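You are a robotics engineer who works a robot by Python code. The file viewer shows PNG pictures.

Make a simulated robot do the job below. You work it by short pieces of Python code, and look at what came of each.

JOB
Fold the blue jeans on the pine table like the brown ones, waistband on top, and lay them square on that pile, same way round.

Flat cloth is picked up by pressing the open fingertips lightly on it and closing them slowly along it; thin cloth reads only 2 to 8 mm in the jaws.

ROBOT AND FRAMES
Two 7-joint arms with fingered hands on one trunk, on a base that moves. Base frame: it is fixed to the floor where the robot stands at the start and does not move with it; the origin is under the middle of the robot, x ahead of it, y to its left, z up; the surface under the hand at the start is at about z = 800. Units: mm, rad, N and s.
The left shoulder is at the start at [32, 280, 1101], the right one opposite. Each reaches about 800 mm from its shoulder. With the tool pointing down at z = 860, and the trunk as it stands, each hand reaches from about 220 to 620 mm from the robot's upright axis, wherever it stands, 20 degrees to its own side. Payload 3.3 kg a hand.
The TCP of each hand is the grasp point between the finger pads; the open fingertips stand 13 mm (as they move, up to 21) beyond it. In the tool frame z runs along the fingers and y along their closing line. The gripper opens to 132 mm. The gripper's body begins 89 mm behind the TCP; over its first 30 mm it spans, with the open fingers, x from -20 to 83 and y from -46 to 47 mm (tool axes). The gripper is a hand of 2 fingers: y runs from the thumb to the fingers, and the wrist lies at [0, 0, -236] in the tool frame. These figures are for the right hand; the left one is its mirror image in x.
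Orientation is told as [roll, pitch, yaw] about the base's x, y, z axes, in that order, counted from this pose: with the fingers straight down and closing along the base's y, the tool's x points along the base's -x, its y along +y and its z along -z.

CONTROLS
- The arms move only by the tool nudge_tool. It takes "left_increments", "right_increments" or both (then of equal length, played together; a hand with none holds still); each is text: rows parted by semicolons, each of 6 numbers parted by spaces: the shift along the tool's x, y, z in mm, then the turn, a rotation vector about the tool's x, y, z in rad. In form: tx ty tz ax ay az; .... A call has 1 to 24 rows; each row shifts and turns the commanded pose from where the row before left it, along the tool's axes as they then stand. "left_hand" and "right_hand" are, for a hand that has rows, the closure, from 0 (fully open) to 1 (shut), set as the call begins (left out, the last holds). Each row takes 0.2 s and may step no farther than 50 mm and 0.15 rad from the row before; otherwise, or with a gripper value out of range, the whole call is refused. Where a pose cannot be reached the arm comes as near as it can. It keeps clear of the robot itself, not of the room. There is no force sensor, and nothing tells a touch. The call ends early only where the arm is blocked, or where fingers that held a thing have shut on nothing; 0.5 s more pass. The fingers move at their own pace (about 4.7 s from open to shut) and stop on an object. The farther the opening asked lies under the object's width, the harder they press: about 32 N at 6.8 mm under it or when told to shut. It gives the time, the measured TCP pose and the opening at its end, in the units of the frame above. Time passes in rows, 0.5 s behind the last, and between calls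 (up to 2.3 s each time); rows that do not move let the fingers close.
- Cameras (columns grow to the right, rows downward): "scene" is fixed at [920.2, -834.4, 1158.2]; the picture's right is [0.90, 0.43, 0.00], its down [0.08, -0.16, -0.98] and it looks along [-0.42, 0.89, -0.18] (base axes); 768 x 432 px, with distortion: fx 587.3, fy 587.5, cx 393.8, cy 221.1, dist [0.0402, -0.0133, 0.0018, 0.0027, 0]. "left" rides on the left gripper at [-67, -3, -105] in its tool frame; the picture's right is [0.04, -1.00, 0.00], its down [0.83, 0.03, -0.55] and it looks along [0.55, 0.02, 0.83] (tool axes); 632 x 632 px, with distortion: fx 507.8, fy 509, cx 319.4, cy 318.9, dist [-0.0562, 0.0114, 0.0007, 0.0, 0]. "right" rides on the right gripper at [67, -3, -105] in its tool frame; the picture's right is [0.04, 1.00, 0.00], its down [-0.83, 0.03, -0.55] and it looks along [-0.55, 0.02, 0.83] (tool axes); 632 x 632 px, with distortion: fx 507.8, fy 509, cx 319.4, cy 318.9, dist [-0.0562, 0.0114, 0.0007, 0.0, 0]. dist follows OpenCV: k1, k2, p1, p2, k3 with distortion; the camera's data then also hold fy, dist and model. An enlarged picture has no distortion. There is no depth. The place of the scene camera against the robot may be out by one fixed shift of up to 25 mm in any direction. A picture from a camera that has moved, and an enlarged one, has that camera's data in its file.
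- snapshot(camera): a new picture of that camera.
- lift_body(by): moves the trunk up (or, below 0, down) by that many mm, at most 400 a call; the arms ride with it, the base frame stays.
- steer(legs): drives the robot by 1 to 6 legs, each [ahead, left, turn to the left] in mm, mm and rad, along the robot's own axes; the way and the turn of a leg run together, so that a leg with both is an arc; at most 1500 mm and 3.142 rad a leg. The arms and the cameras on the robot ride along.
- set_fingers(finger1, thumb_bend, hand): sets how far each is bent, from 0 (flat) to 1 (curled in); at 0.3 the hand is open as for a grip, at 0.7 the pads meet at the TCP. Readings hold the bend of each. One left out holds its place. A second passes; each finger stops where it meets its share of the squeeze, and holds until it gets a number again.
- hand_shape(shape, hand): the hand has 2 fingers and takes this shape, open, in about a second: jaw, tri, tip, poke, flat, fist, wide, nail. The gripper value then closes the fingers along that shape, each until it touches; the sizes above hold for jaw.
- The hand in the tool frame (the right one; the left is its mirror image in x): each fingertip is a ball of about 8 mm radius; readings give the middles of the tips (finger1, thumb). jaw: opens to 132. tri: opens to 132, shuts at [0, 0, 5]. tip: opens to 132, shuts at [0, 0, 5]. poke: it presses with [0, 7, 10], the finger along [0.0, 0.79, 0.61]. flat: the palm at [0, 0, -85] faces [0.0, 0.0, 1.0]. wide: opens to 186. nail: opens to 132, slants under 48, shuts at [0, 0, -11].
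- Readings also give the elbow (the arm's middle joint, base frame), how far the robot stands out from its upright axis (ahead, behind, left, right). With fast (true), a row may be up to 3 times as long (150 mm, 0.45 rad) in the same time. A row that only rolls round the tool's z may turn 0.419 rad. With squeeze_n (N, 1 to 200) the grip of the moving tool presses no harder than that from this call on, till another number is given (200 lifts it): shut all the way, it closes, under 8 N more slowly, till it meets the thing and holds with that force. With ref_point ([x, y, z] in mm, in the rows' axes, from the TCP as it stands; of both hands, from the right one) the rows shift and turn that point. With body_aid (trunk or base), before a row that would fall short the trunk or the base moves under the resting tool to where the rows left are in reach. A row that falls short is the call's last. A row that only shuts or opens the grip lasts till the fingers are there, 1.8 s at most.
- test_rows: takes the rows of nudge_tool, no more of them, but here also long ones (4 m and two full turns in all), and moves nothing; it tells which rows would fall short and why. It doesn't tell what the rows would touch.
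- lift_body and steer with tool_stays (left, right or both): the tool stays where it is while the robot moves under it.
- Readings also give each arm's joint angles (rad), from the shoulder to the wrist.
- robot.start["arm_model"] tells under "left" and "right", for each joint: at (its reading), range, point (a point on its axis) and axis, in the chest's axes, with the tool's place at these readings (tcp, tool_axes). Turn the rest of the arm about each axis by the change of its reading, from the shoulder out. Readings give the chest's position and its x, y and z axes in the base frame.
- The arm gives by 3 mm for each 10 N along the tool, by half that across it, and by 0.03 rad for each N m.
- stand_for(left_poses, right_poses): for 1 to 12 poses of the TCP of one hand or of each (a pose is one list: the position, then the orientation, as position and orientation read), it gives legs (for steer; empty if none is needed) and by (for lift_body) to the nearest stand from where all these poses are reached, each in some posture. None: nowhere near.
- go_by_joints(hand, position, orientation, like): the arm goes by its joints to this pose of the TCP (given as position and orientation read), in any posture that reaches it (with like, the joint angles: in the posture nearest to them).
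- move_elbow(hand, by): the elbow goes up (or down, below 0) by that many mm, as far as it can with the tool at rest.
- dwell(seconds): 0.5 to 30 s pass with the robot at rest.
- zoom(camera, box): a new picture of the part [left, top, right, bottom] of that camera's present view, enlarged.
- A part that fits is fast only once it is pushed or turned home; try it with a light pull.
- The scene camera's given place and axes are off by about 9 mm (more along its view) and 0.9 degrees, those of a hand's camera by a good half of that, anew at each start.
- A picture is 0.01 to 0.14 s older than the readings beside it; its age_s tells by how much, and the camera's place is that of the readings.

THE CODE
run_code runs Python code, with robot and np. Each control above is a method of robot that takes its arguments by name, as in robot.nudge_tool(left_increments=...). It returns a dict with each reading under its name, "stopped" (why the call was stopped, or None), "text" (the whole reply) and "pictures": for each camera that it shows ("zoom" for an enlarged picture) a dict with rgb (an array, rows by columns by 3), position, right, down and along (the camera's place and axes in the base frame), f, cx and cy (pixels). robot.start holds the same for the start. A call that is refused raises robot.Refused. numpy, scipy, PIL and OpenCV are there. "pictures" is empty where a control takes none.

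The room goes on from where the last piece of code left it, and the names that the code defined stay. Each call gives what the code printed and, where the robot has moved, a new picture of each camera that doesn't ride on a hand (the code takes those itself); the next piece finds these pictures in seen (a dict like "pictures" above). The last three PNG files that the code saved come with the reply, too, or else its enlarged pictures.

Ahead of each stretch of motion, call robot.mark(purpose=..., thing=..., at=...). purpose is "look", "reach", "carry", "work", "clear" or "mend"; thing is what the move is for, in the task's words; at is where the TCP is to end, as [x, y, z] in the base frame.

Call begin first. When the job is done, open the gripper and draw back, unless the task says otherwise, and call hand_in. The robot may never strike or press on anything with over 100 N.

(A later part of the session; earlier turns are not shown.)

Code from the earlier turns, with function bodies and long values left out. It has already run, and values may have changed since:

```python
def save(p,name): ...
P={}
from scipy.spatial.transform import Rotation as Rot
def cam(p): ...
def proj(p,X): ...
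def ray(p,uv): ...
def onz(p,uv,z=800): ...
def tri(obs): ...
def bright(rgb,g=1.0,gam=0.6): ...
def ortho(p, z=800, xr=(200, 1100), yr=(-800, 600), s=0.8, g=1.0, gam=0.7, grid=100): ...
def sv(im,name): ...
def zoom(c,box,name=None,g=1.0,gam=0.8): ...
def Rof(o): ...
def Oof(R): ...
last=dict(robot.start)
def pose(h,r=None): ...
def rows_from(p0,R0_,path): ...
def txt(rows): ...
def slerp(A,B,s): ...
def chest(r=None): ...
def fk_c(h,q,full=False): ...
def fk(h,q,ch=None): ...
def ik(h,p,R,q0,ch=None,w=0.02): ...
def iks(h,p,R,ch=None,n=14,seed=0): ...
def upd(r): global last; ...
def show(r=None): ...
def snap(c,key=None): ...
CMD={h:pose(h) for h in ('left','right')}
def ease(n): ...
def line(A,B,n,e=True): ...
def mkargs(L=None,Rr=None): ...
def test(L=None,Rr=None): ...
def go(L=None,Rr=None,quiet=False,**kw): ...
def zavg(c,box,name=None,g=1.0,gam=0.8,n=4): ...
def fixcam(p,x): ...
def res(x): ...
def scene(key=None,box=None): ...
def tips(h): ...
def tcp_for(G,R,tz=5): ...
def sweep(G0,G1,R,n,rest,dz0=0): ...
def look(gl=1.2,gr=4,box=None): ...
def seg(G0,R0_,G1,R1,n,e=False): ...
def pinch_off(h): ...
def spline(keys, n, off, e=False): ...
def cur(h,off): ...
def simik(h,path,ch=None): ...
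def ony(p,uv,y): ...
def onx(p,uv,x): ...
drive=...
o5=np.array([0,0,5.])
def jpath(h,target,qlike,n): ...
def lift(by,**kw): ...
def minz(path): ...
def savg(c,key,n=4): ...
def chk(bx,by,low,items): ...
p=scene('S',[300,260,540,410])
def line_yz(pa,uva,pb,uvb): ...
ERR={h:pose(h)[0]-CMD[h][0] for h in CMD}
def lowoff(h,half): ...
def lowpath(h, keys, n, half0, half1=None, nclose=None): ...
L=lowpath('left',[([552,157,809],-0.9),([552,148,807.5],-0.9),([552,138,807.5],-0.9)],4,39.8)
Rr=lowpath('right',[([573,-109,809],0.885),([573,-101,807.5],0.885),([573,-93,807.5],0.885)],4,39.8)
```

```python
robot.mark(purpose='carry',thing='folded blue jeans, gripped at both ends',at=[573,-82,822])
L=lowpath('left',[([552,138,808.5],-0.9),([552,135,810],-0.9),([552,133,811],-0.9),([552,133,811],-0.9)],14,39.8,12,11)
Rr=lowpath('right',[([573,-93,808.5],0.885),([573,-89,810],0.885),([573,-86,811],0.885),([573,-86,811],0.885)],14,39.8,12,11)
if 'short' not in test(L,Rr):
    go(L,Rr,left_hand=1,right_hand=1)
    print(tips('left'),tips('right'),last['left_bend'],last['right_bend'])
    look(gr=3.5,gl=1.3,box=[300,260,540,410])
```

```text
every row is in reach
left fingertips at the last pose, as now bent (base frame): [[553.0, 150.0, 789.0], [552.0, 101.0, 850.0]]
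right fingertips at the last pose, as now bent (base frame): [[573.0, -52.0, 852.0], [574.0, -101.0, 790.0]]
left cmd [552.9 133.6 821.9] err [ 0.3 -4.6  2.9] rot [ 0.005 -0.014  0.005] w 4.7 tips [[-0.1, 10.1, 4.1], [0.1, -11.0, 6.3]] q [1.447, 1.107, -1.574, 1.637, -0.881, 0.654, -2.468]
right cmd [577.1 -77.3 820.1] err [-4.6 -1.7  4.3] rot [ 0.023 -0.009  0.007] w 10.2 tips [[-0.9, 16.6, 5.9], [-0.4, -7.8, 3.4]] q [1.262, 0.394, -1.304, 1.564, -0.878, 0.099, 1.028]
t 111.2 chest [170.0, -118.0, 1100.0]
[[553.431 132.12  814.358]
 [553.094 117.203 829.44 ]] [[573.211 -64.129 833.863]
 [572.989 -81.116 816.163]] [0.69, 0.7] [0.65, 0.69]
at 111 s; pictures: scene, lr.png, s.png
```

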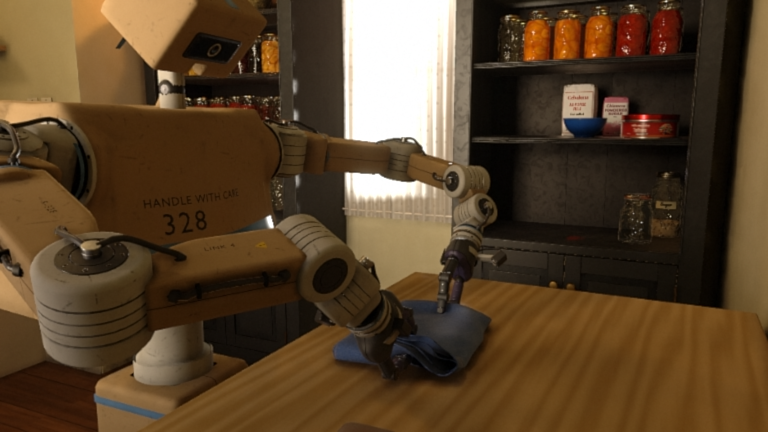

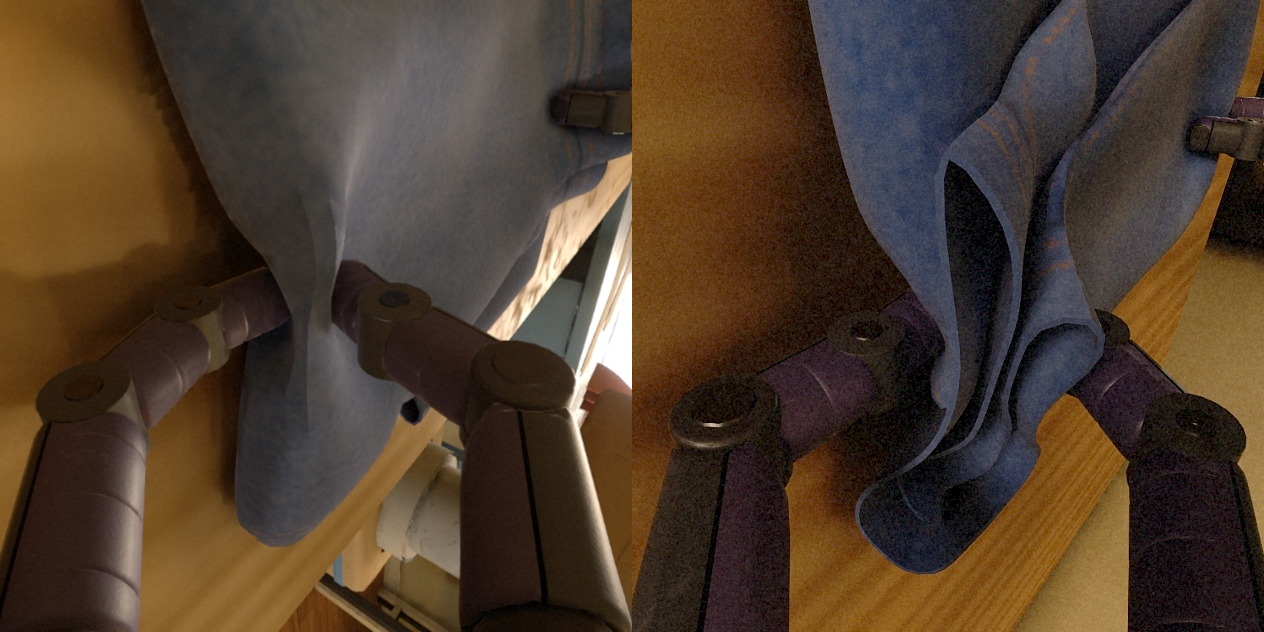

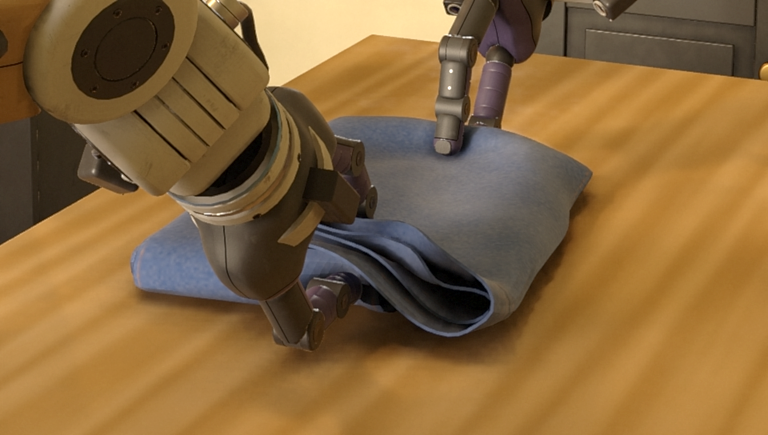

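```python
oL=pinch_off('left');oR=pinch_off('right');cl=cur('left',oL);cr=cur('right',oR);print(cl,cr)
KL=[cl,(cl[0]+[0,1,45],[-1.05,0,0]),(cl[0]+[0,2,105],[-1.22,0,0])]
KR=[cr,(cr[0]+[0,-1,45],[1.04,0,0]),(cr[0]+[0,-2,102],[1.2,0,0])]
L=spline(KL,9,oL,True);Rr=spline(KR,9,oR,True)
if 'short' not in test(L,Rr):
    robot.mark(purpose='carry',thing='folded blue jeans to the brown pile',at=[728,-543,875])
    go(L,Rr)
    print(tips('left'),tips('right'))
    look(gr=3.5,gl=1.3,box=[270,200,560,410])
```

```text
(array([552.9  , 129.221, 819.036]), array([-0.9,  0. ,  0. ])) (array([577.75 , -70.902, 820.522]), array([0.885, 0.   , 0.   ]))
every row is in reach
left fingertips at the last pose, as now bent (base frame): [[551.0, 132.0, 915.0], [551.0, 123.0, 934.0]]
right fingertips at the last pose, as now bent (base frame): [[572.0, -73.0, 938.0], [572.0, -84.0, 915.0]]
left cmd [552.9 136.3 925.4] err [-2.  -7.7 -0.6] rot [ 0.01  -0.011 -0.002] w 5.0 tips [[-0.1, 10.1, 4.1], [0.1, -11.0, 6.3]] q [1.421, 1.203, -1.428, 1.618, -0.799, 0.977, -2.375]
right cmd [577.1 -78.8 920.1] err [-5.3 -3.   2.3] rot [ 0.018 -0.012  0.009] w 10.1 tips [[-0.9, 16.6, 5.9], [-0.4, -7.8, 3.4]] q [1.187, 0.52, -1.112, 1.698, -0.766, 0.251, 1.061]
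t 113.4 chest [170.6, -118.2, 1099.9]
[[551.119 128.329 913.905]
 [550.692 118.823 932.866]] [[572.436 -70.522 935.949]
 [572.297 -81.3   913.911]]
at 114 s; pictures: scene, lr.png, s.png
```

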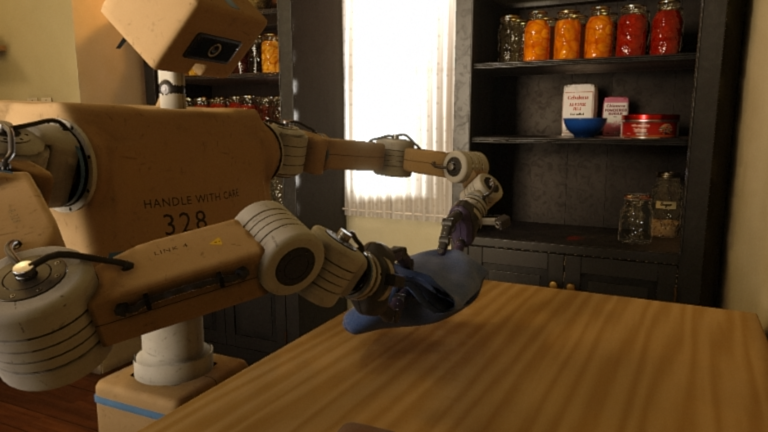

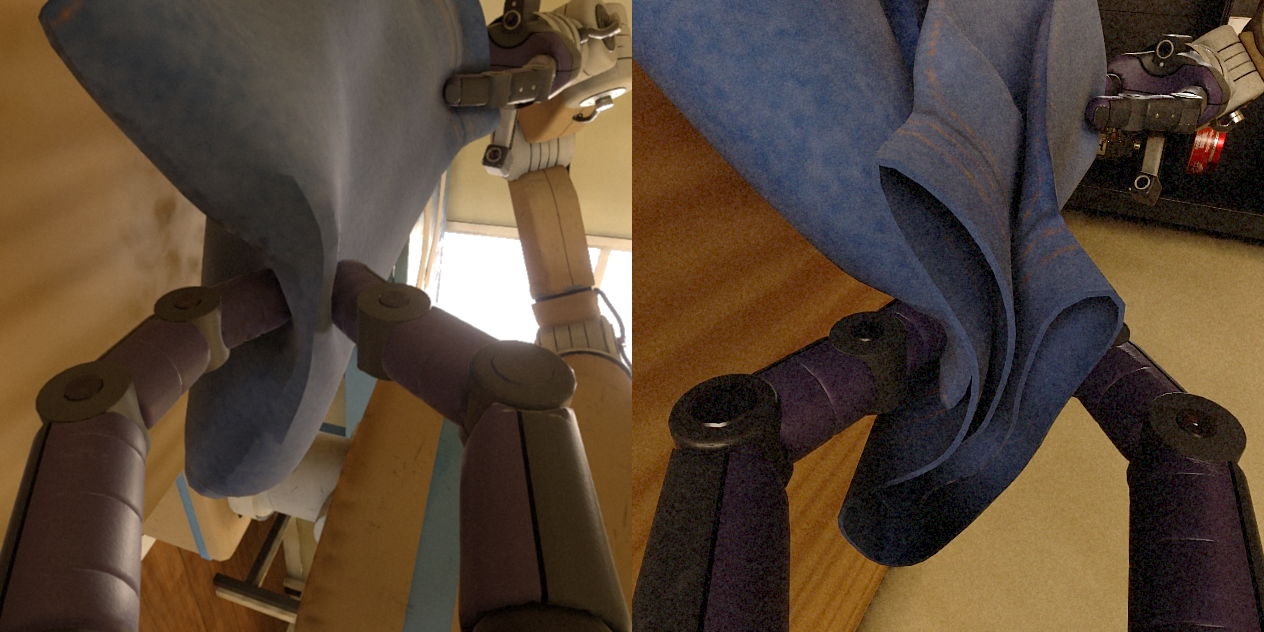

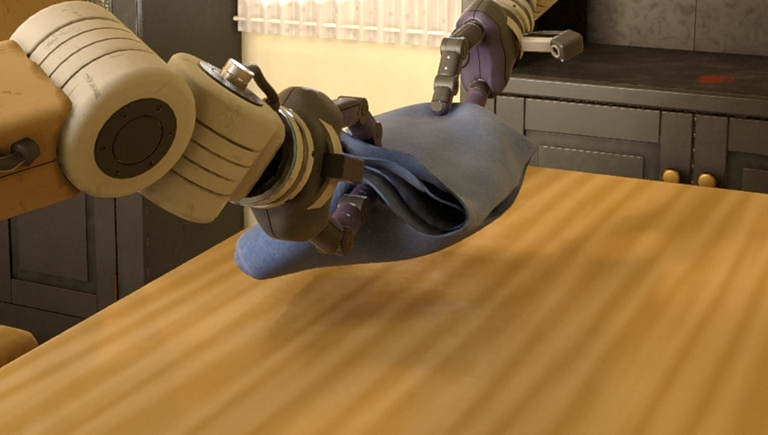

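```python
oL=pinch_off('left');oR=pinch_off('right');cl=cur('left',oL);cr=cur('right',oR)
def pit(o,a): return Oof(Rot.from_rotvec([0,a,0]).as_matrix()@Rof(o))
KL=[cl,(cl[0]+[10,-40,38],pit(cl[1],0.06)),(cl[0]+[30,-104,58],pit(cl[1],0.12))]
KR=[cr,(cr[0]+[10,-36,37],pit(cr[1],0.06)),(cr[0]+[30,-100,56],pit(cr[1],0.12))]
L=spline(KL,7,oL,True);Rr=spline(KR,7,oR,True)
if 'short' not in test(L,Rr):
    go(L,Rr)
    b=last['robot x, y, heading']
    drive([[60,-225,-b[2]]])
    print(tips('left'),tips('right'))
    look(gr=3.5,gl=1.3,box=[200,130,620,432])
```

```text
every row is in reach
left fingertips at the last pose, as now bent (base frame): [[580.0, 28.0, 973.0], [582.0, 18.0, 991.0]]
right fingertips at the last pose, as now bent (base frame): [[603.0, -174.0, 992.0], [601.0, -185.0, 970.0]]
left cmd [583.1  32.3 983.4] err [-2.3 -7.6 -0.8] rot [ 0.005 -0.015  0.001] w 4.8 tips [[-0.1, 10.1, 4.1], [0.1, -11.0, 6.3]] q [1.47, 0.962, -1.278, 1.662, -0.785, 0.799, -1.986]
right cmd [ 606.8 -178.8  976.2] err [-5.2 -5.8  0.8] rot [ 0.016 -0.012  0.005] w 10.1 tips [[-0.9, 16.6, 5.9], [-0.4, -7.8, 3.4]] q [1.333, 0.7, -1.035, 1.562, -0.962, 0.593, 1.114]
t 115.9 chest [171.0, -119.1, 1099.9]
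None 117.7 [215.5, -345.0, -0.001] L [ 641.025 -205.127  980.908] R [ 661.804 -403.407  980.22 ] 4.8 10.1
[[ 640.134 -200.398  971.455]
 [ 641.917 -209.857  990.361]] [[ 663.228 -397.982  991.129]
 [ 660.381 -408.831  969.311]]
at 119 s; pictures: scene, lr.png, s.png
```

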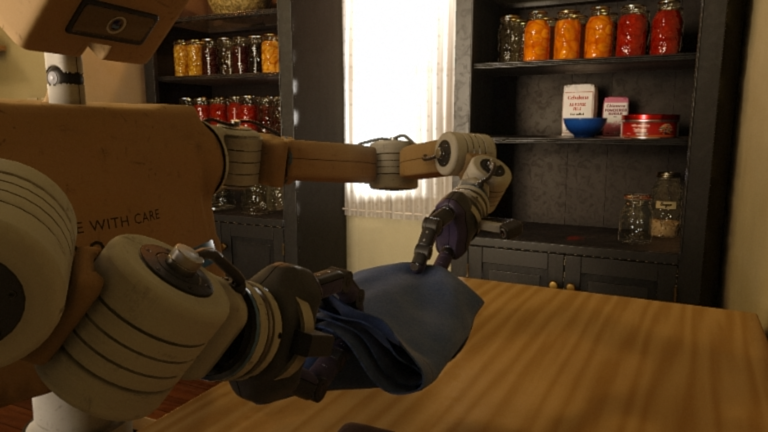

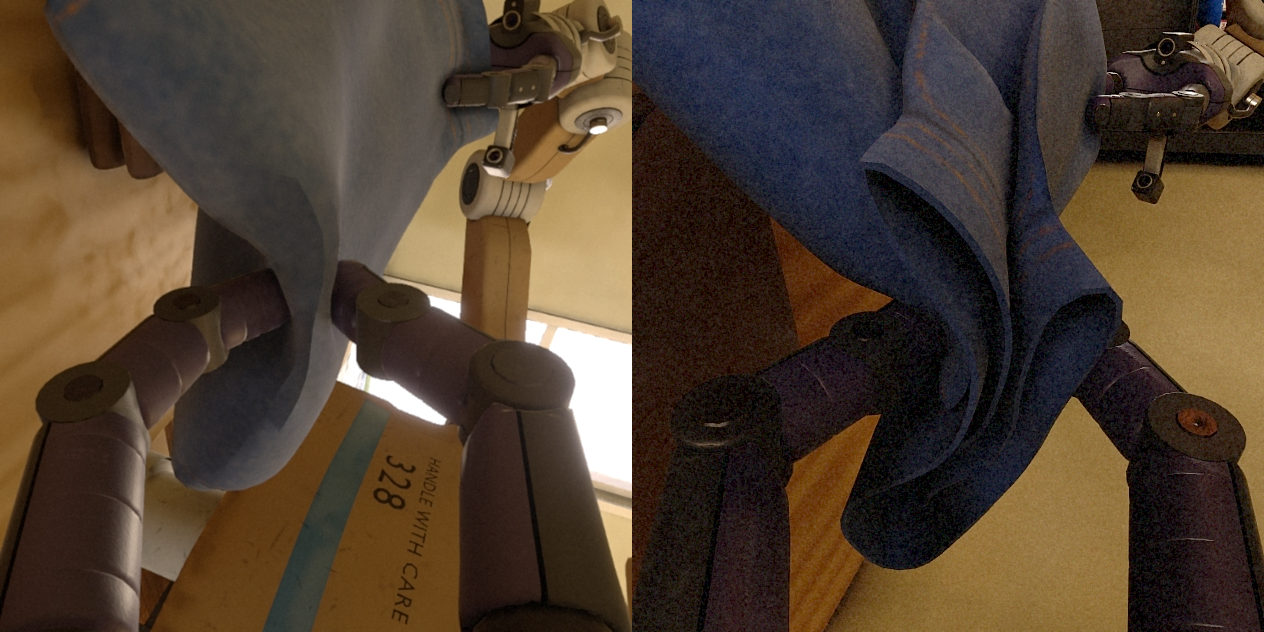

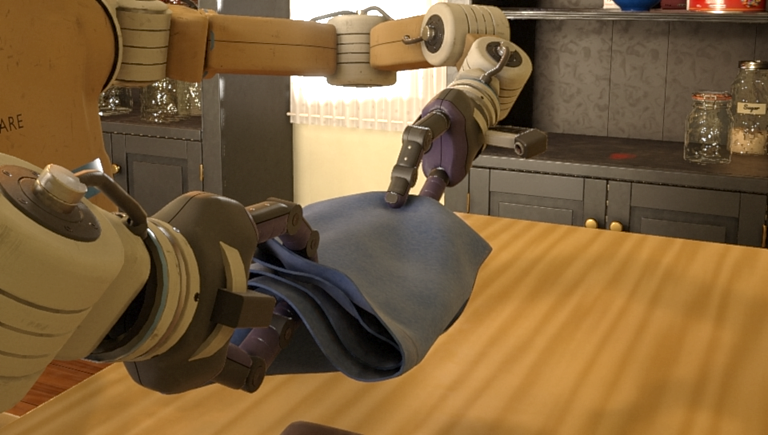

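```python
oL=pinch_off('left');oR=pinch_off('right');cl=cur('left',oL);cr=cur('right',oR)
DL=cl[0]-tips('left').mean(0);DR=cr[0]-tips('right').mean(0);print(DL,DR)
KL=[cl,(np.array([672,-295,975])+DL,cl[1]),(np.array([688,-340,938])+DL,cl[1])]
KR=[cr,(np.array([693,-493,974])+DR,cr[1]),(np.array([709,-538,938])+DR,cr[1])]
L=spline(KL,9,oL,True);Rr=spline(KR,9,oR,True)
if 'short' not in test(L,Rr):
    robot.mark(purpose='carry',thing='folded blue jeans onto the brown pile',at=[724,-540,875])
    go(L,Rr)
    print(tips('left'),tips('right'))
    look(gr=4,gl=1.5,box=[250,230,650,432])
```

```text
[2.236 7.552 0.818] [ 5.275  5.803 -0.904]
every row is in reach
left fingertips at the last pose, as now bent (base frame): [[688.0, -335.0, 929.0], [690.0, -345.0, 947.0]]
right fingertips at the last pose, as now bent (base frame): [[711.0, -532.0, 948.0], [708.0, -543.0, 925.0]]
left cmd [ 690.4 -327.4  940.2] err [-1.7 -9.3 -1. ] rot [ 0.008 -0.016  0.002] w 4.8 tips [[-0.1, 10.1, 4.1], [0.1, -11.0, 6.3]] q [1.433, 0.534, -1.353, 1.395, -0.686, 0.606, -1.99]
right cmd [ 713.3 -538.1  934.8] err [-2.  -6.3 -1.5] rot [ 0.018 -0.015  0.007] w 10.0 tips [[-0.9, 16.6, 5.9], [-0.4, -7.8, 3.4]] q [1.593, 0.696, -1.573, 0.918, -1.089, 1.168, 0.581]
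t 121.1 chest [231.5, -343.1, 1099.9]
[[ 687.645 -336.966  928.353]
 [ 689.415 -346.481  947.233]] [[ 713.568 -533.105  946.659]
 [ 710.806 -543.915  924.81 ]]
at 122 s; pictures: scene, lr.png, s.png
```

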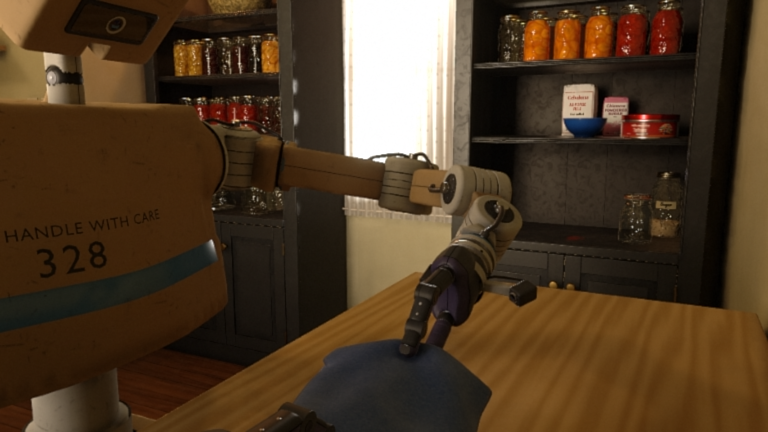

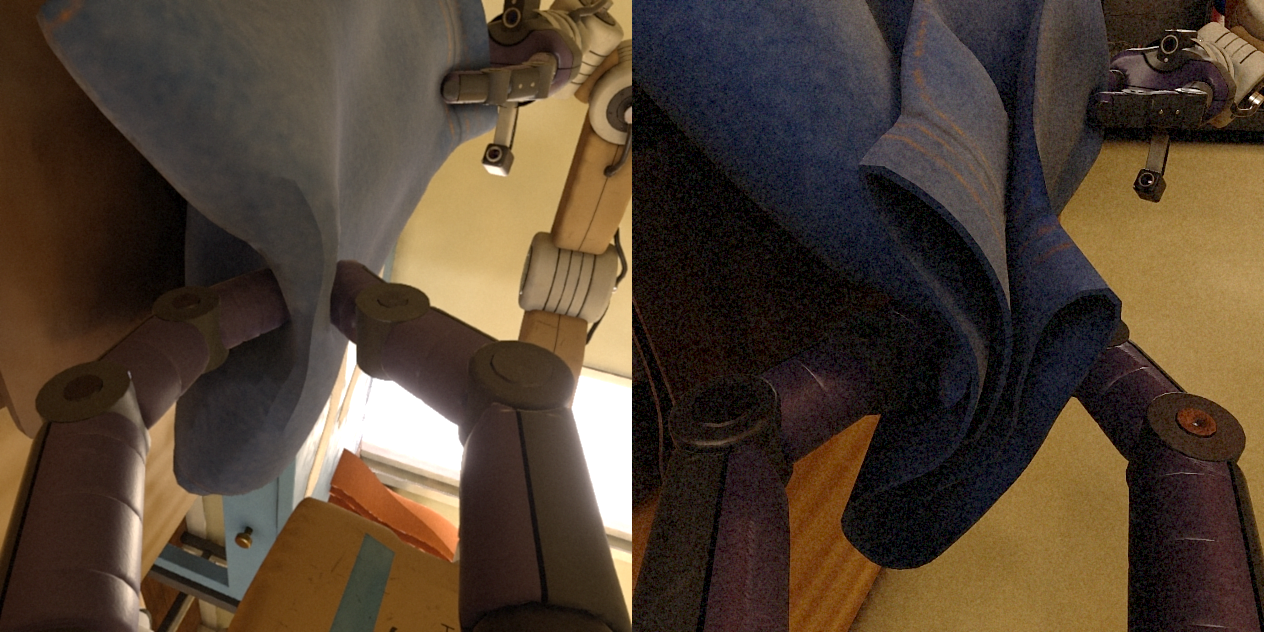

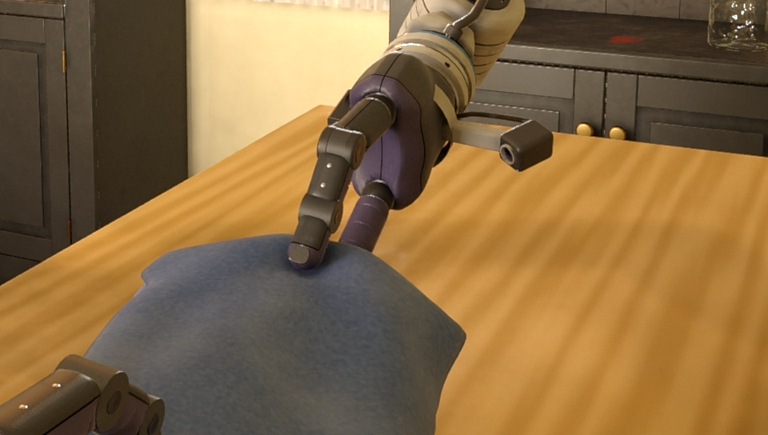

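```python
oL=pinch_off('left');oR=pinch_off('right');cl=cur('left',oL);cr=cur('right',oR)
DL=cl[0]-tips('left').mean(0);DR=cr[0]-tips('right').mean(0);print(DL,DR)
KL=[cl,(np.array([699,-340,912])+DL,pit([-1.22,0,0],0.08)),(np.array([705,-340,892])+DL,pit([-1.22,0,0],0.03))]
KR=[cr,(np.array([720,-538,912])+DR,pit([1.2,0,0],0.08)),(np.array([726,-538,893])+DR,pit([1.2,0,0],0.03))]
L=spline(KL,7,oL,True);Rr=spline(KR,7,oR,True)
if 'short' not in test(L,Rr):
    go(L,Rr)
    print(tips('left'),tips('right'))
    savg('right','R',6);snap('left','L')
    sv(np.concatenate([bright(P['L']['rgb'],1.8,0.75),bright(P['R']['rgb'],5,0.7)],1),'lr.png')
    p=scene('S',[270,300,570,432]);sv(bright(p['rgb'],1.7,0.8),'s.png')
```

```text
[1.705 9.276 1.025] [2.088 6.313 1.362]
every row is in reach
left fingertips at the last pose, as now bent (base frame): [[706.0, -333.0, 883.0], [706.0, -342.0, 902.0]]
right fingertips at the last pose, as now bent (base frame): [[724.0, -530.0, 905.0], [724.0, -542.0, 883.0]]
left cmd [ 706.7 -325.7  894.4] err [-1.2 -8.9 -1. ] rot [ 0.009 -0.009 -0.004] w 4.8 tips [[-0.1, 10.1, 4.1], [0.1, -11.0, 6.3]] q [1.379, 0.496, -1.428, 1.278, -0.607, 0.632, -2.149]
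right cmd [ 727.4 -537.6  892. ] err [-2.4 -5.3 -1.6] rot [ 0.018 -0.014  0.009] w 10.1 tips [[-0.9, 16.6, 5.9], [-0.4, -7.8, 3.4]] q [1.524, 0.635, -1.651, 0.81, -0.948, 1.215, 0.504]
t 123.4 chest [231.3, -343.1, 1099.9]
[[ 705.37  -334.881  882.503]
 [ 705.531 -344.37   901.478]] [[ 726.015 -531.618  903.923]
 [ 725.26  -542.402  881.9  ]]
at 123 s; pictures: scene, lr.png, s.png
```

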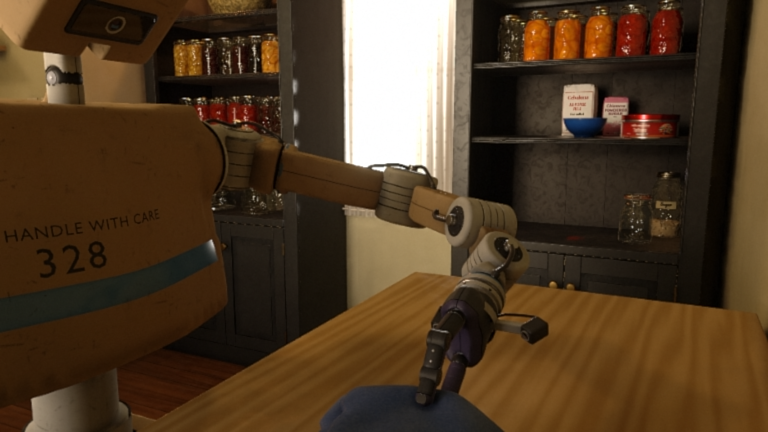

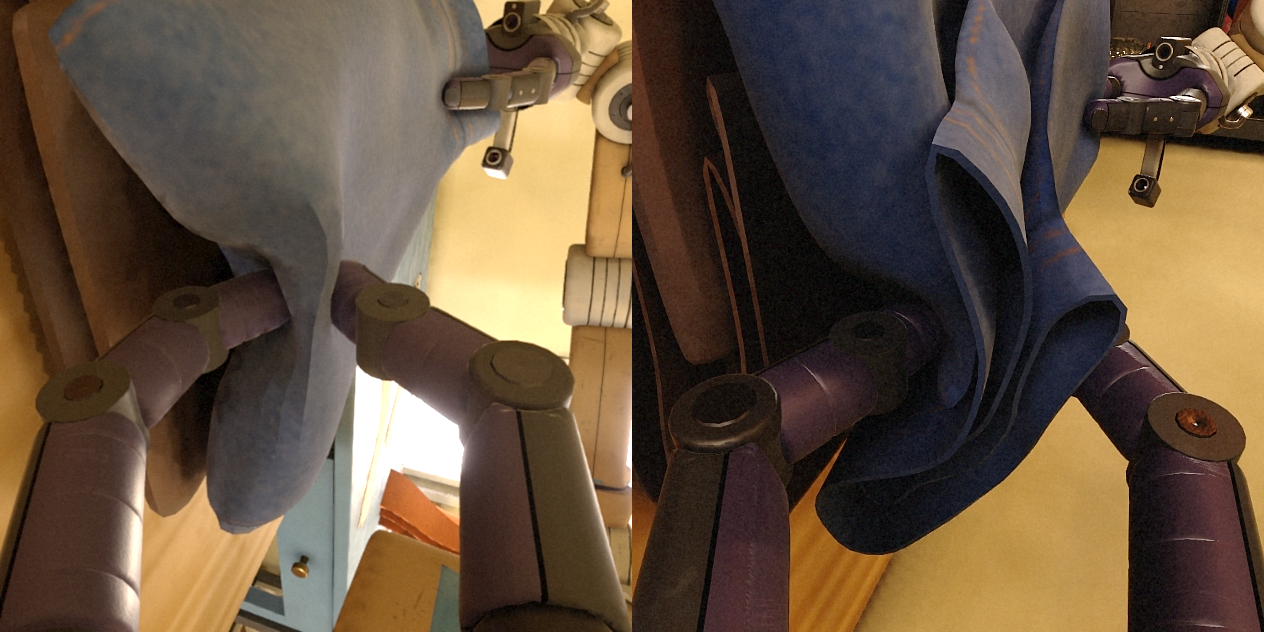

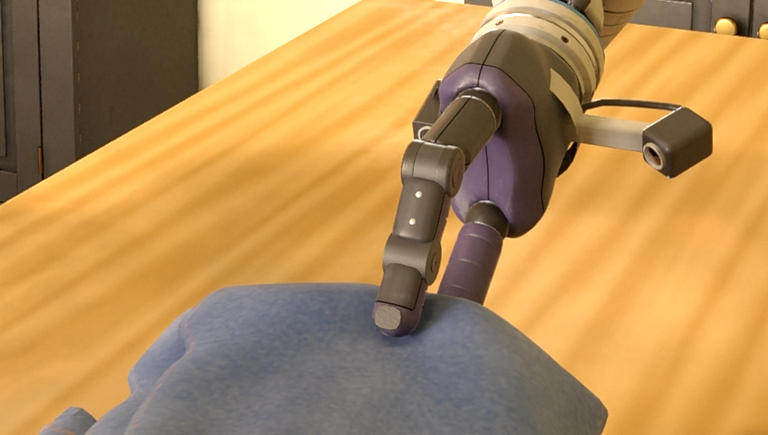

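```python
print('brown pred L',proj(P['L'],[[618,-316,838],[782,-316,840]]).round())
print('brown near corner L',ony(P['L'],[[160,512]],-318).round(),'blue near corner L',ony(P['L'],[[235,532]],-320).round(),ony(P['L'],[[235,532]],-335).round())
print('far: blue',ony(P['L'],[[50,35]],-320).round(),'brown',ony(P['L'],[[15,15]],-320).round())
print('R: brown band corner',ony(P['R'],[[75,80]],-570).round(),'blue band corner',ony(P['R'],[[303,148]],-570).round(),'blue far',ony(P['R'],[[230,553]],-560).round())
print('R brown band corner at z',onz(P['R'],[[75,80]],845).round(),onz(P['R'],[[75,80]],850).round())
```

```text
brown pred L [[159. 514.]
 [-16. -65.]]
brown near corner L [[ 616. -318.  837.]] blue near corner L [[ 617. -320.  866.]] [[ 589. -335.  854.]]
far: blue [[ 766. -320.  845.]] brown [[ 770. -320.  837.]]
R: brown band corner [[ 672. -570.  855.]] blue band corner [[ 679. -570.  897.]] blue far [[ 815. -560.  869.]]
R brown band corner at z [[ 674. -559.  845.]] [[ 673. -564.  850.]]
at 123 s; pictures: none, as the robot has not moved
```

```python
oL=pinch_off('left');oR=pinch_off('right');cl=cur('left',oL);cr=cur('right',oR)
DL=cl[0]-tips('left').mean(0);DR=cr[0]-tips('right').mean(0)
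KL=[cl,(np.array([704,-340,878])+DL,[-1.2,0,0])]
KR=[cr,(np.array([721,-538,880])+DR,[1.18,0,0])]
go(spline(KL,4,oL,True),spline(KR,4,oR,True))
print(tips('left'),tips('right'))
robot.mark(purpose='clear',thing='folded blue jeans on the pile',at=[715,-625,900])
def shift(h,d,n,delay=0):
    p,R=CMD[h];return [(p+np.array(d,float)*max(0,(i+1-delay))/(n-delay),R) for i in range(n)]
go(shift('left',[0,2,20],8),shift('right',[0,-2,18],8),left_hand=0.62,right_hand=0.62)
print(tips('left'),tips('right'))
savg('right','R',6);snap('left','L')
sv(np.concatenate([bright(P['L']['rgb'],1.8,0.75),bright(P['R']['rgb'],5,0.7)],1),'lr.png')
```

```text
left cmd [ 705.3 -326.1  880.5] err [ 0.1 -7.6  0.8] rot [ 0.01  -0.016  0.   ] w 5.0 tips [[-0.1, 10.1, 4.1], [0.1, -11.0, 6.3]] q [1.368, 0.499, -1.445, 1.293, -0.592, 0.597, -2.183]
right cmd [ 722.8 -538.7  879.2] err [-2.2 -4.6 -1.2] rot [ 0.016 -0.007  0.009] w 10.1 tips [[-0.9, 16.6, 5.9], [-0.4, -7.8, 3.4]] q [1.492, 0.663, -1.611, 0.86, -0.949, 1.148, 0.478]
t 124.7 chest [231.0, -342.8, 1100.0]
[[ 705.674 -333.753  870.403]
 [ 705.174 -343.637  889.168]] [[ 721.303 -531.726  891.294]
 [ 721.057 -542.987  869.5  ]]
left cmd [ 705.3 -324.1  900.5] err [-0.3 -8.1 -1. ] rot [ 0.01  -0.014  0.   ] w 56.6 tips [[0.0, 38.9, 6.2], [0.1, -34.1, 4.1]] q [1.398, 0.515, -1.428, 1.325, -0.613, 0.592, -2.15]
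right cmd [ 722.8 -540.7  897.2] err [-2.2 -5.9 -0.4] rot [ 0.017 -0.012  0.002] w 54.2 tips [[0.4, 32.7, 5.1], [-0.1, -38.0, 5.3]] q [1.518, 0.695, -1.576, 0.904, -0.984, 1.126, 0.494]
t 126.8 chest [231.0, -343.0, 1099.9]
[[ 705.538 -323.498  861.086]
 [ 704.478 -348.68   929.629]] [[ 719.824 -529.913  925.373]
 [ 721.166 -555.541  859.493]]
at 127 s; pictures: scene, lr.png
```

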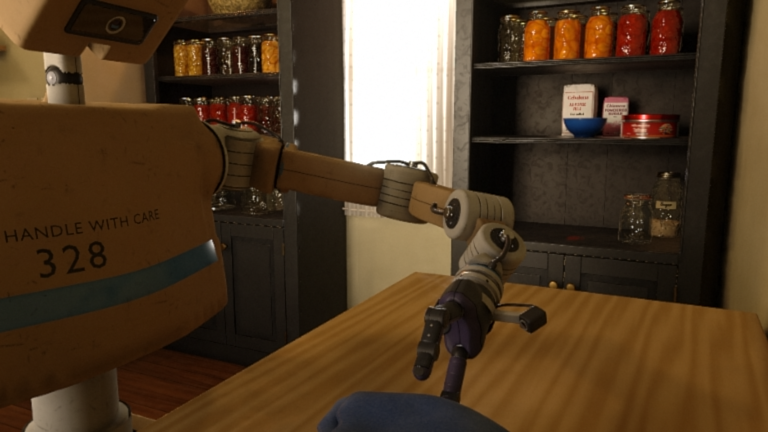

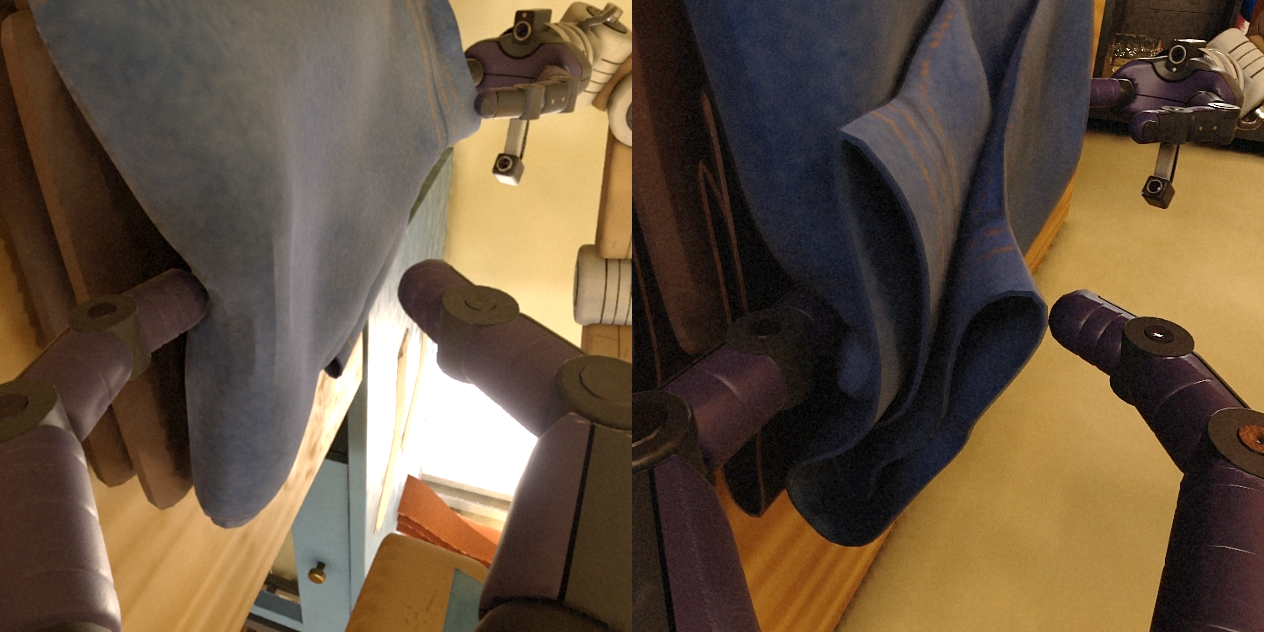

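```python
L=line(CMD['left'],(CMD['left'][0]+[-3,70,2],CMD['left'][1]),7);Rr=line(CMD['right'],(CMD['right'][0]+[-8,-72,2],CMD['right'][1]),7)
if 'short' not in test(L,Rr):
    go(L,Rr)
    print(tips('left'),tips('right'))
    savg('right','r16',6);snap('left','l16')
    sv(np.concatenate([bright(P['l16']['rgb'],1.8,0.75),bright(P['r16']['rgb'],5,0.7)],1),'lr.png')
```

```text
every row is in reach
left fingertips at the last pose, as now bent (base frame): [[702.0, -255.0, 868.0], [701.0, -278.0, 932.0]]
right fingertips at the last pose, as now bent (base frame): [[711.0, -600.0, 926.0], [712.0, -626.0, 862.0]]
left cmd [ 702.3 -254.1  902.5] err [-0.9 -8.4 -0.8] rot [ 0.01  -0.014  0.   ] w 50.7 tips [[-0.3, 33.2, 5.7], [0.1, -34.1, 4.1]] q [1.414, 0.679, -1.443, 1.361, -0.648, 0.714, -2.206]
right cmd [ 714.8 -612.7  899.2] err [-3.  -3.8 -2. ] rot [ 0.017 -0.01   0.002] w 50.5 tips [[0.4, 32.7, 5.1], [0.2, -33.6, 5.2]] q [1.625, 0.724, -1.909, 0.759, -0.878, 1.424, 0.452]
t 129.6 chest [231.1, -342.9, 1099.9]
[[ 702.161 -255.453  868.767]
 [ 700.878 -278.98   931.829]] [[ 711.081 -599.813  925.774]
 [ 711.947 -623.928  864.021]]
at 130 s; pictures: scene, lr.png
```

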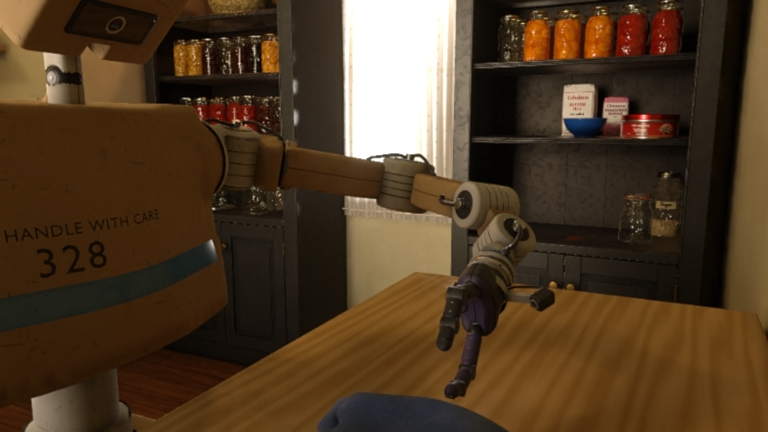

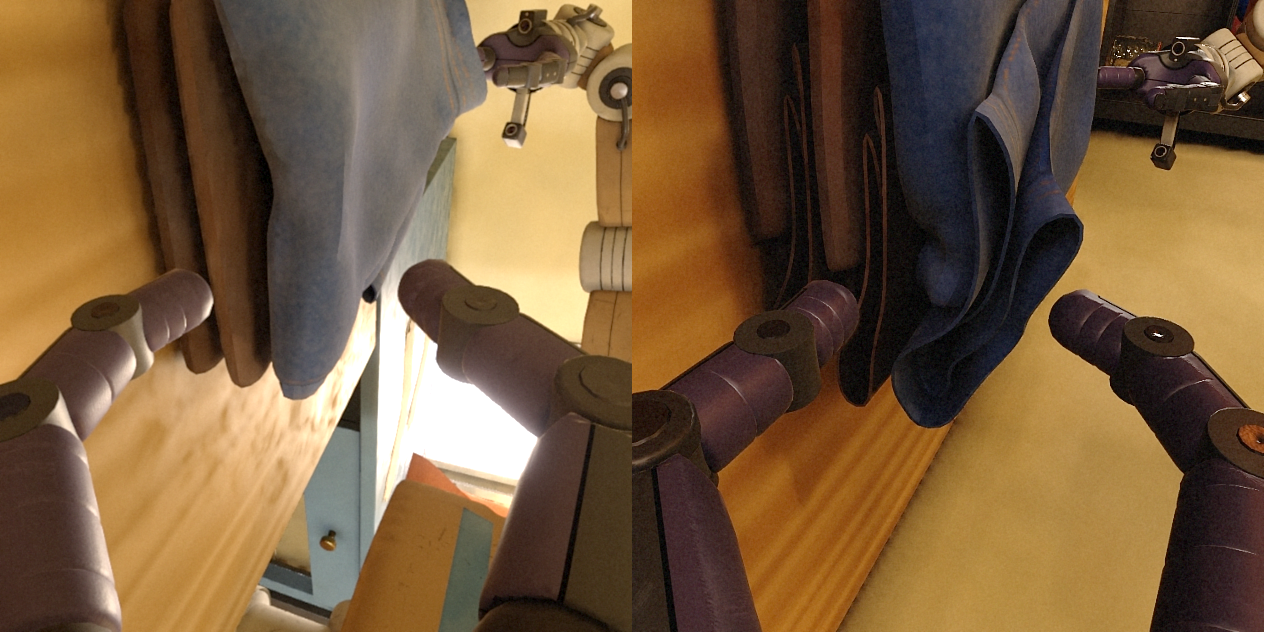

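```python
print('top band corner',tri([(P['r16'],[446,220]),(P['l16'],[486,100])]))
for y in (-550,-565):
    print(y,ony(P['r16'],[[446,220],[345,112],[300,300],[300,425],[245,90],[228,403],[205,265]],y).round().tolist())
for y in (-318,-330):
    print(y,ony(P['l16'],[[298,398],[245,385],[202,372],[275,170],[350,150]],y).round().tolist())
for tgt,o in (([705,-548,945],[0.25,-0.25,0]),([705,-548,880],[0.25,-0.25,0]),([705,-548,945],[0,-0.3,1.57]),([705,-548,880],[0,-0.3,1.57]),([600,-440,1000],[0,0,0]),([705,-548,945],[0,-0.3,0])):
    q,e,a,m,pts=ik('right',tgt,Rof(o),[1.9,0.5,-2,1.2,-1,0.4,0.8]);print(tgt,o,round(e,1),round(m,2),q.round(2))
```

```text
top band corner (array([ 699.926, -561.714,  914.509]), [np.float64(6.125173209843009), np.float64(6.12517320984292)])
-550 [[709.0, -550.0, 918.0], [679.0, -550.0, 879.0], [755.0, -550.0, 866.0], [825.0, -550.0, 868.0], [676.0, -550.0, 843.0], [827.0, -550.0, 828.0], [749.0, -550.0, 821.0]]
-565 [[703.0, -565.0, 919.0], [676.0, -565.0, 884.0], [745.0, -565.0, 872.0], [809.0, -565.0, 874.0], [673.0, -565.0, 851.0], [810.0, -565.0, 838.0], [739.0, -565.0, 831.0]]
-318 [[612.0, -318.0, 864.0], [612.0, -318.0, 837.0], [614.0, -318.0, 813.0], [716.0, -318.0, 864.0], [724.0, -318.0, 891.0]]
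-330 [[600.0, -330.0, 858.0], [600.0, -330.0, 828.0], [602.0, -330.0, 803.0], [711.0, -330.0, 858.0], [720.0, -330.0, 887.0]]
[705, -548, 945] [0.25, -0.25, 0] 0.0 0.37 [ 2.21  0.56 -1.98  1.62 -1.09  0.38  1.11]
[705, -548, 880] [0.25, -0.25, 0] 0.0 0.4 [ 2.02  0.6  -1.93  1.66 -1.06  0.21  1.09]
[705, -548, 945] [0, -0.3, 1.57] 0.1 0.37 [ 2.2   0.37 -2.18  1.23 -1.1   0.82 -0.61]
[705, -548, 880] [0, -0.3, 1.57] 0.1 0.39 [ 2.03  0.42 -2.08  1.28 -1.08  0.64 -0.62]
[600, -440, 1000] [0, 0, 0] 0.1 0.36 [ 2.51  0.02 -2.1   1.54 -1.11  0.89  1.49]
[705, -548, 945] [0, -0.3, 0] 0.0 0.32 [ 2.31  0.34 -2.1   1.65 -1.14  0.32  1.28]
at 130 s; pictures: none, as the robot has not moved
```

```python
KL=[cur('left',o5),([715,-262,960],[-0.9,0,0]),([725,-280,1020],[-0.55,0,0])]
KR=[cur('right',o5),([716,-612,955],[0.85,0,0.25]),([728,-580,985],[0.35,0,0.9]),([735,-550,965],[0,0,1.57])]
L=spline(KL,16,o5);Rr=spline(KR,16,o5)
def lowest(path,half):return min(min((p+R@np.array([0,s*half,5]))[2] for s in(-1,1)) for p,R in path[4:])
print(lowest(Rr,34))
if 'short' not in test(L,Rr):
    robot.mark(purpose='work',thing='pat the waistband of the blue jeans flat',at=[735,-550,880])
    go(L,Rr,left_hand=0)
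    print(tips('right'))
    savg('right','r17',6);snap('left','l17')
    sv(np.concatenate([bright(P['l17']['rgb'],1.5,0.75),bright(P['r17']['rgb'],4,0.7)],1),'lr.png')
    sv(ortho(P['r17'],z=880,g=4,xr=(560,860),yr=(-640,-260),s=2.5,grid=20),'o_r.png')
    sv(ortho(P['l17'],z=880,g=1.5,xr=(560,860),yr=(-640,-260),s=2.5,grid=20),'o_l.png')
```

```text
925.7142556718857
right hand would fall short: row 10, 11, 12, 13, 14, 15, 16 (row 10: joint 3, 6 at its end (1 is at the shoulder); short by 5.0 mm and 0.087 rad; another posture of the arm reaches the last pose; with body_aid the robot looks for a place from which the rows are in reach)
left fingertips at the last pose, as now bent (base frame): [[722.0, -260.0, 1002.0], [722.0, -317.0, 1038.0]]
right fingertips at the last pose, as now bent (base frame): [[698.0, -556.0, 964.0], [765.0, -556.0, 965.0]]
at 130 s; pictures: scene
```

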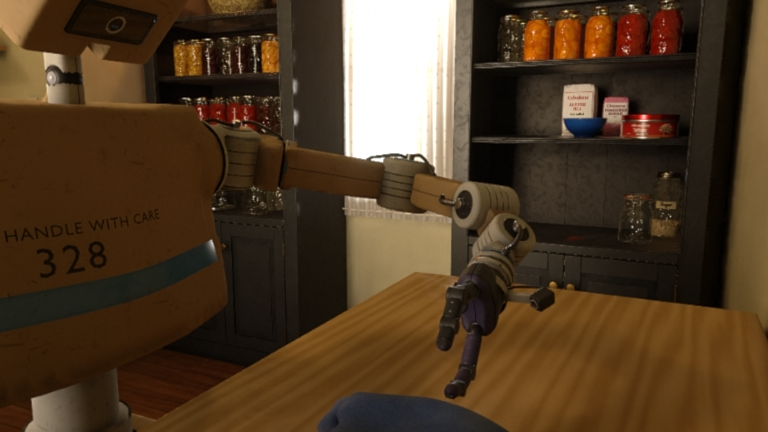

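```python
oU=np.array([0,33,5.]);cu=cur('right',oU);DR=cu[0]-tips('right')[0];print(DR)
KR=[cu,(np.array([711,-580,946])+DR,[0.92,-0.08,0]),(np.array([710,-552,944])+DR,[0.68,-0.15,0])]
KL=[cur('left',o5),([715,-262,960],[-0.9,0,0]),([725,-280,1020],[-0.55,0,0])]
L=spline(KL,10,o5);Rr=spline(KR,10,oU)
print([(p+R@np.array([0,-33,5])).round().tolist() for p,R in Rr[::3]])
if 'short' not in test(L,Rr):
    robot.mark(purpose='work',thing='pat the waistband of the blue jeans flat',at=[708,-580,860])
    go(L,Rr,left_hand=0)
    print(tips('right'))
    savg('right','r17',6);snap('left','l17')
    sv(np.concatenate([bright(P['l17']['rgb'],1.5,0.75),bright(P['r17']['rgb'],4,0.7)],1),'lr.png')
    sv(ortho(P['l17'],z=880,g=1.5,xr=(560,860),yr=(-640,-260),s=2.5,grid=20),'o_l.png')
```

```text
[3.72  4.354 1.986]
[[716.0, -620.0, 873.0], [718.0, -617.0, 891.0], [720.0, -610.0, 901.0], [720.0, -599.0, 905.0]]
every row is in reach
left fingertips at the last pose, as now bent (base frame): [[723.0, -260.0, 1002.0], [722.0, -317.0, 1038.0]]
right fingertips at the last pose, as now bent (base frame): [[710.0, -553.0, 945.0], [717.0, -604.0, 903.0]]
left cmd [ 725.  -277.4 1024.3] err [-3.4 -9.5 -0.9] rot [ 0.011 -0.011  0.   ] w 131.2 tips [[0.1, 74.6, 4.6], [0.6, -75.6, 4.1]] q [2.154, 0.113, -1.895, 0.885, -1.187, 0.918, -2.126]
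right cmd [ 716.2 -576.4  929.3] err [-4.2 -5.3 -1.4] rot [ 0.022 -0.011  0.001] w 50.4 tips [[0.4, 32.7, 5.1], [0.2, -33.6, 5.2]] q [1.852, 0.833, -1.662, 1.36, -1.117, 0.635, 0.674]
t 132.8 chest [231.1, -343.6, 1099.9]
[[ 708.901 -553.432  944.835]
 [ 715.873 -604.005  902.532]]
at 133 s; pictures: scene, lr.png, o_l.png
```

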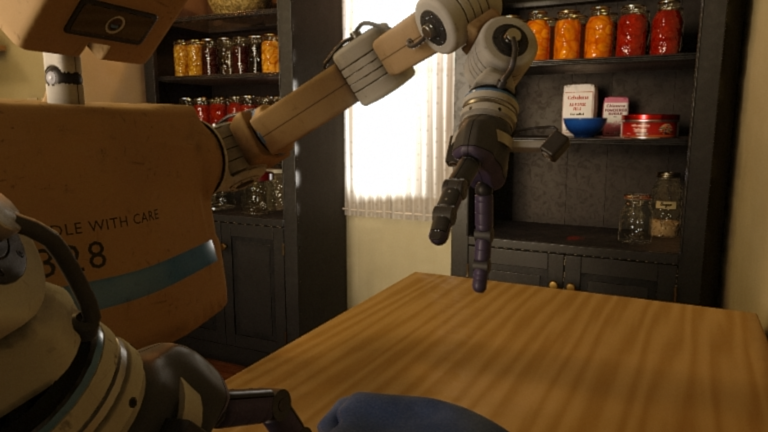

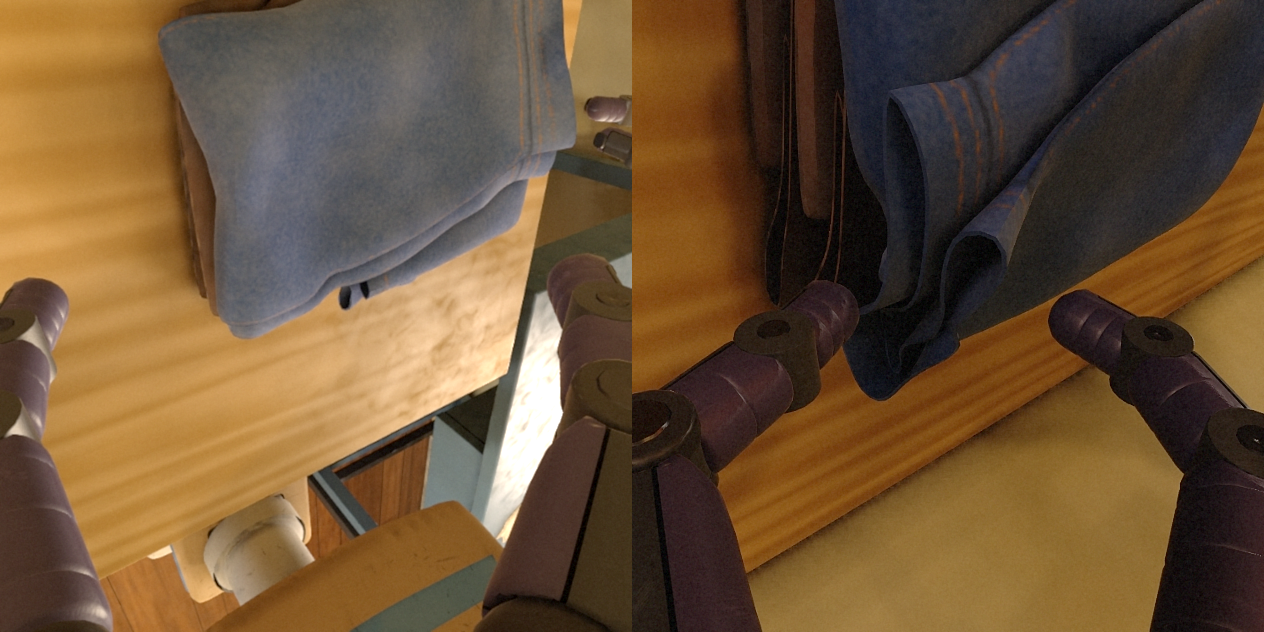

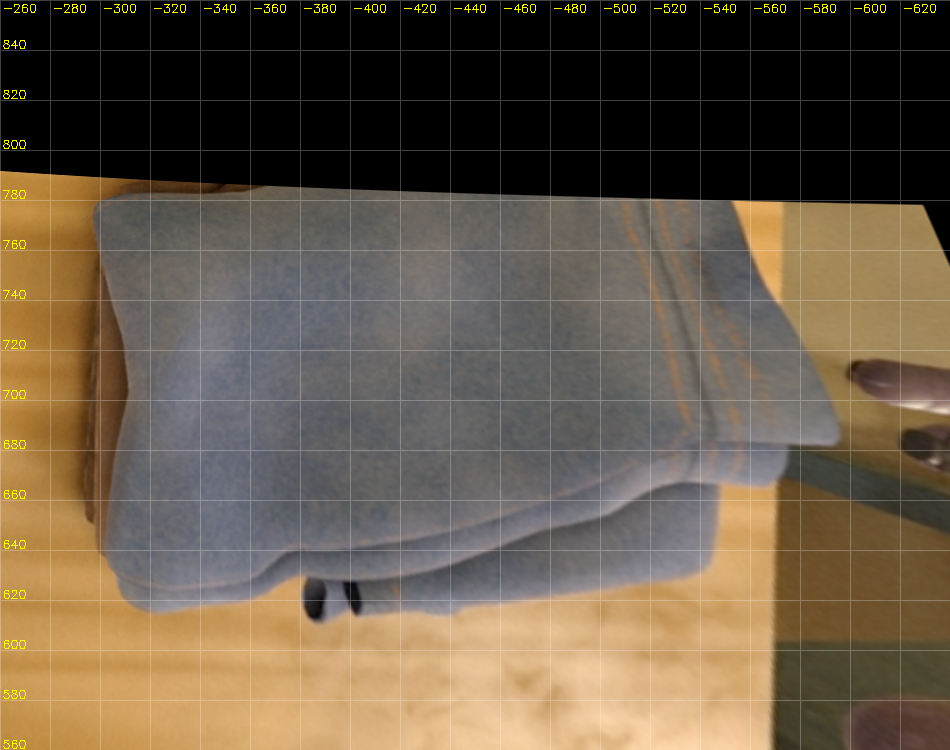

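```python
print('top band corner',tri([(P['r16'],[432,216]),(P['r17'],[340,234])]),'lower band corner',tri([(P['r16'],[345,113]),(P['r17'],[258,92])]))
cu=cur('right',oU);DR=cu[0]-tips('right')[0]
Rr=spline([cu,(np.array([711,-546,905])+DR,cu[1]),(np.array([711,-549,873])+DR,cu[1])],7,oU,True)
if 'short' not in test(None,Rr):
    go(None,Rr)
    print(tips('right'))
    savg('right','R',6);snap('left','L')
    sv(np.concatenate([bright(P['L']['rgb'],1.5,0.75),bright(P['R']['rgb'],5,0.7)],1),'lr.png')
```

```text
top band corner (array([ 703.195, -563.905,  914.783]), [np.float64(0.1502161153147907), np.float64(0.1502161153147402)]) lower band corner (array([ 674.218, -574.196,  887.353]), [np.float64(0.0627264074891987), np.float64(0.06272640748891008)])
every row is in reach
right fingertips at the last pose, as now bent (base frame): [[713.0, -547.0, 874.0], [720.0, -599.0, 831.0]]
right cmd [ 718.3 -572.   857.5] err [-2.7 -4.1  1.1] rot [ 0.032 -0.012  0.003] w 54.5 tips [[0.0, 38.1, 5.8], [0.2, -33.6, 5.2]] q [1.677, 0.826, -1.66, 1.344, -0.986, 0.565, 0.628]
t 134.7 chest [230.4, -343.6, 1100.0]
[[ 712.359 -543.46   878.833]
 [ 719.534 -598.148  833.017]]
at 135 s; pictures: scene, lr.png
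```

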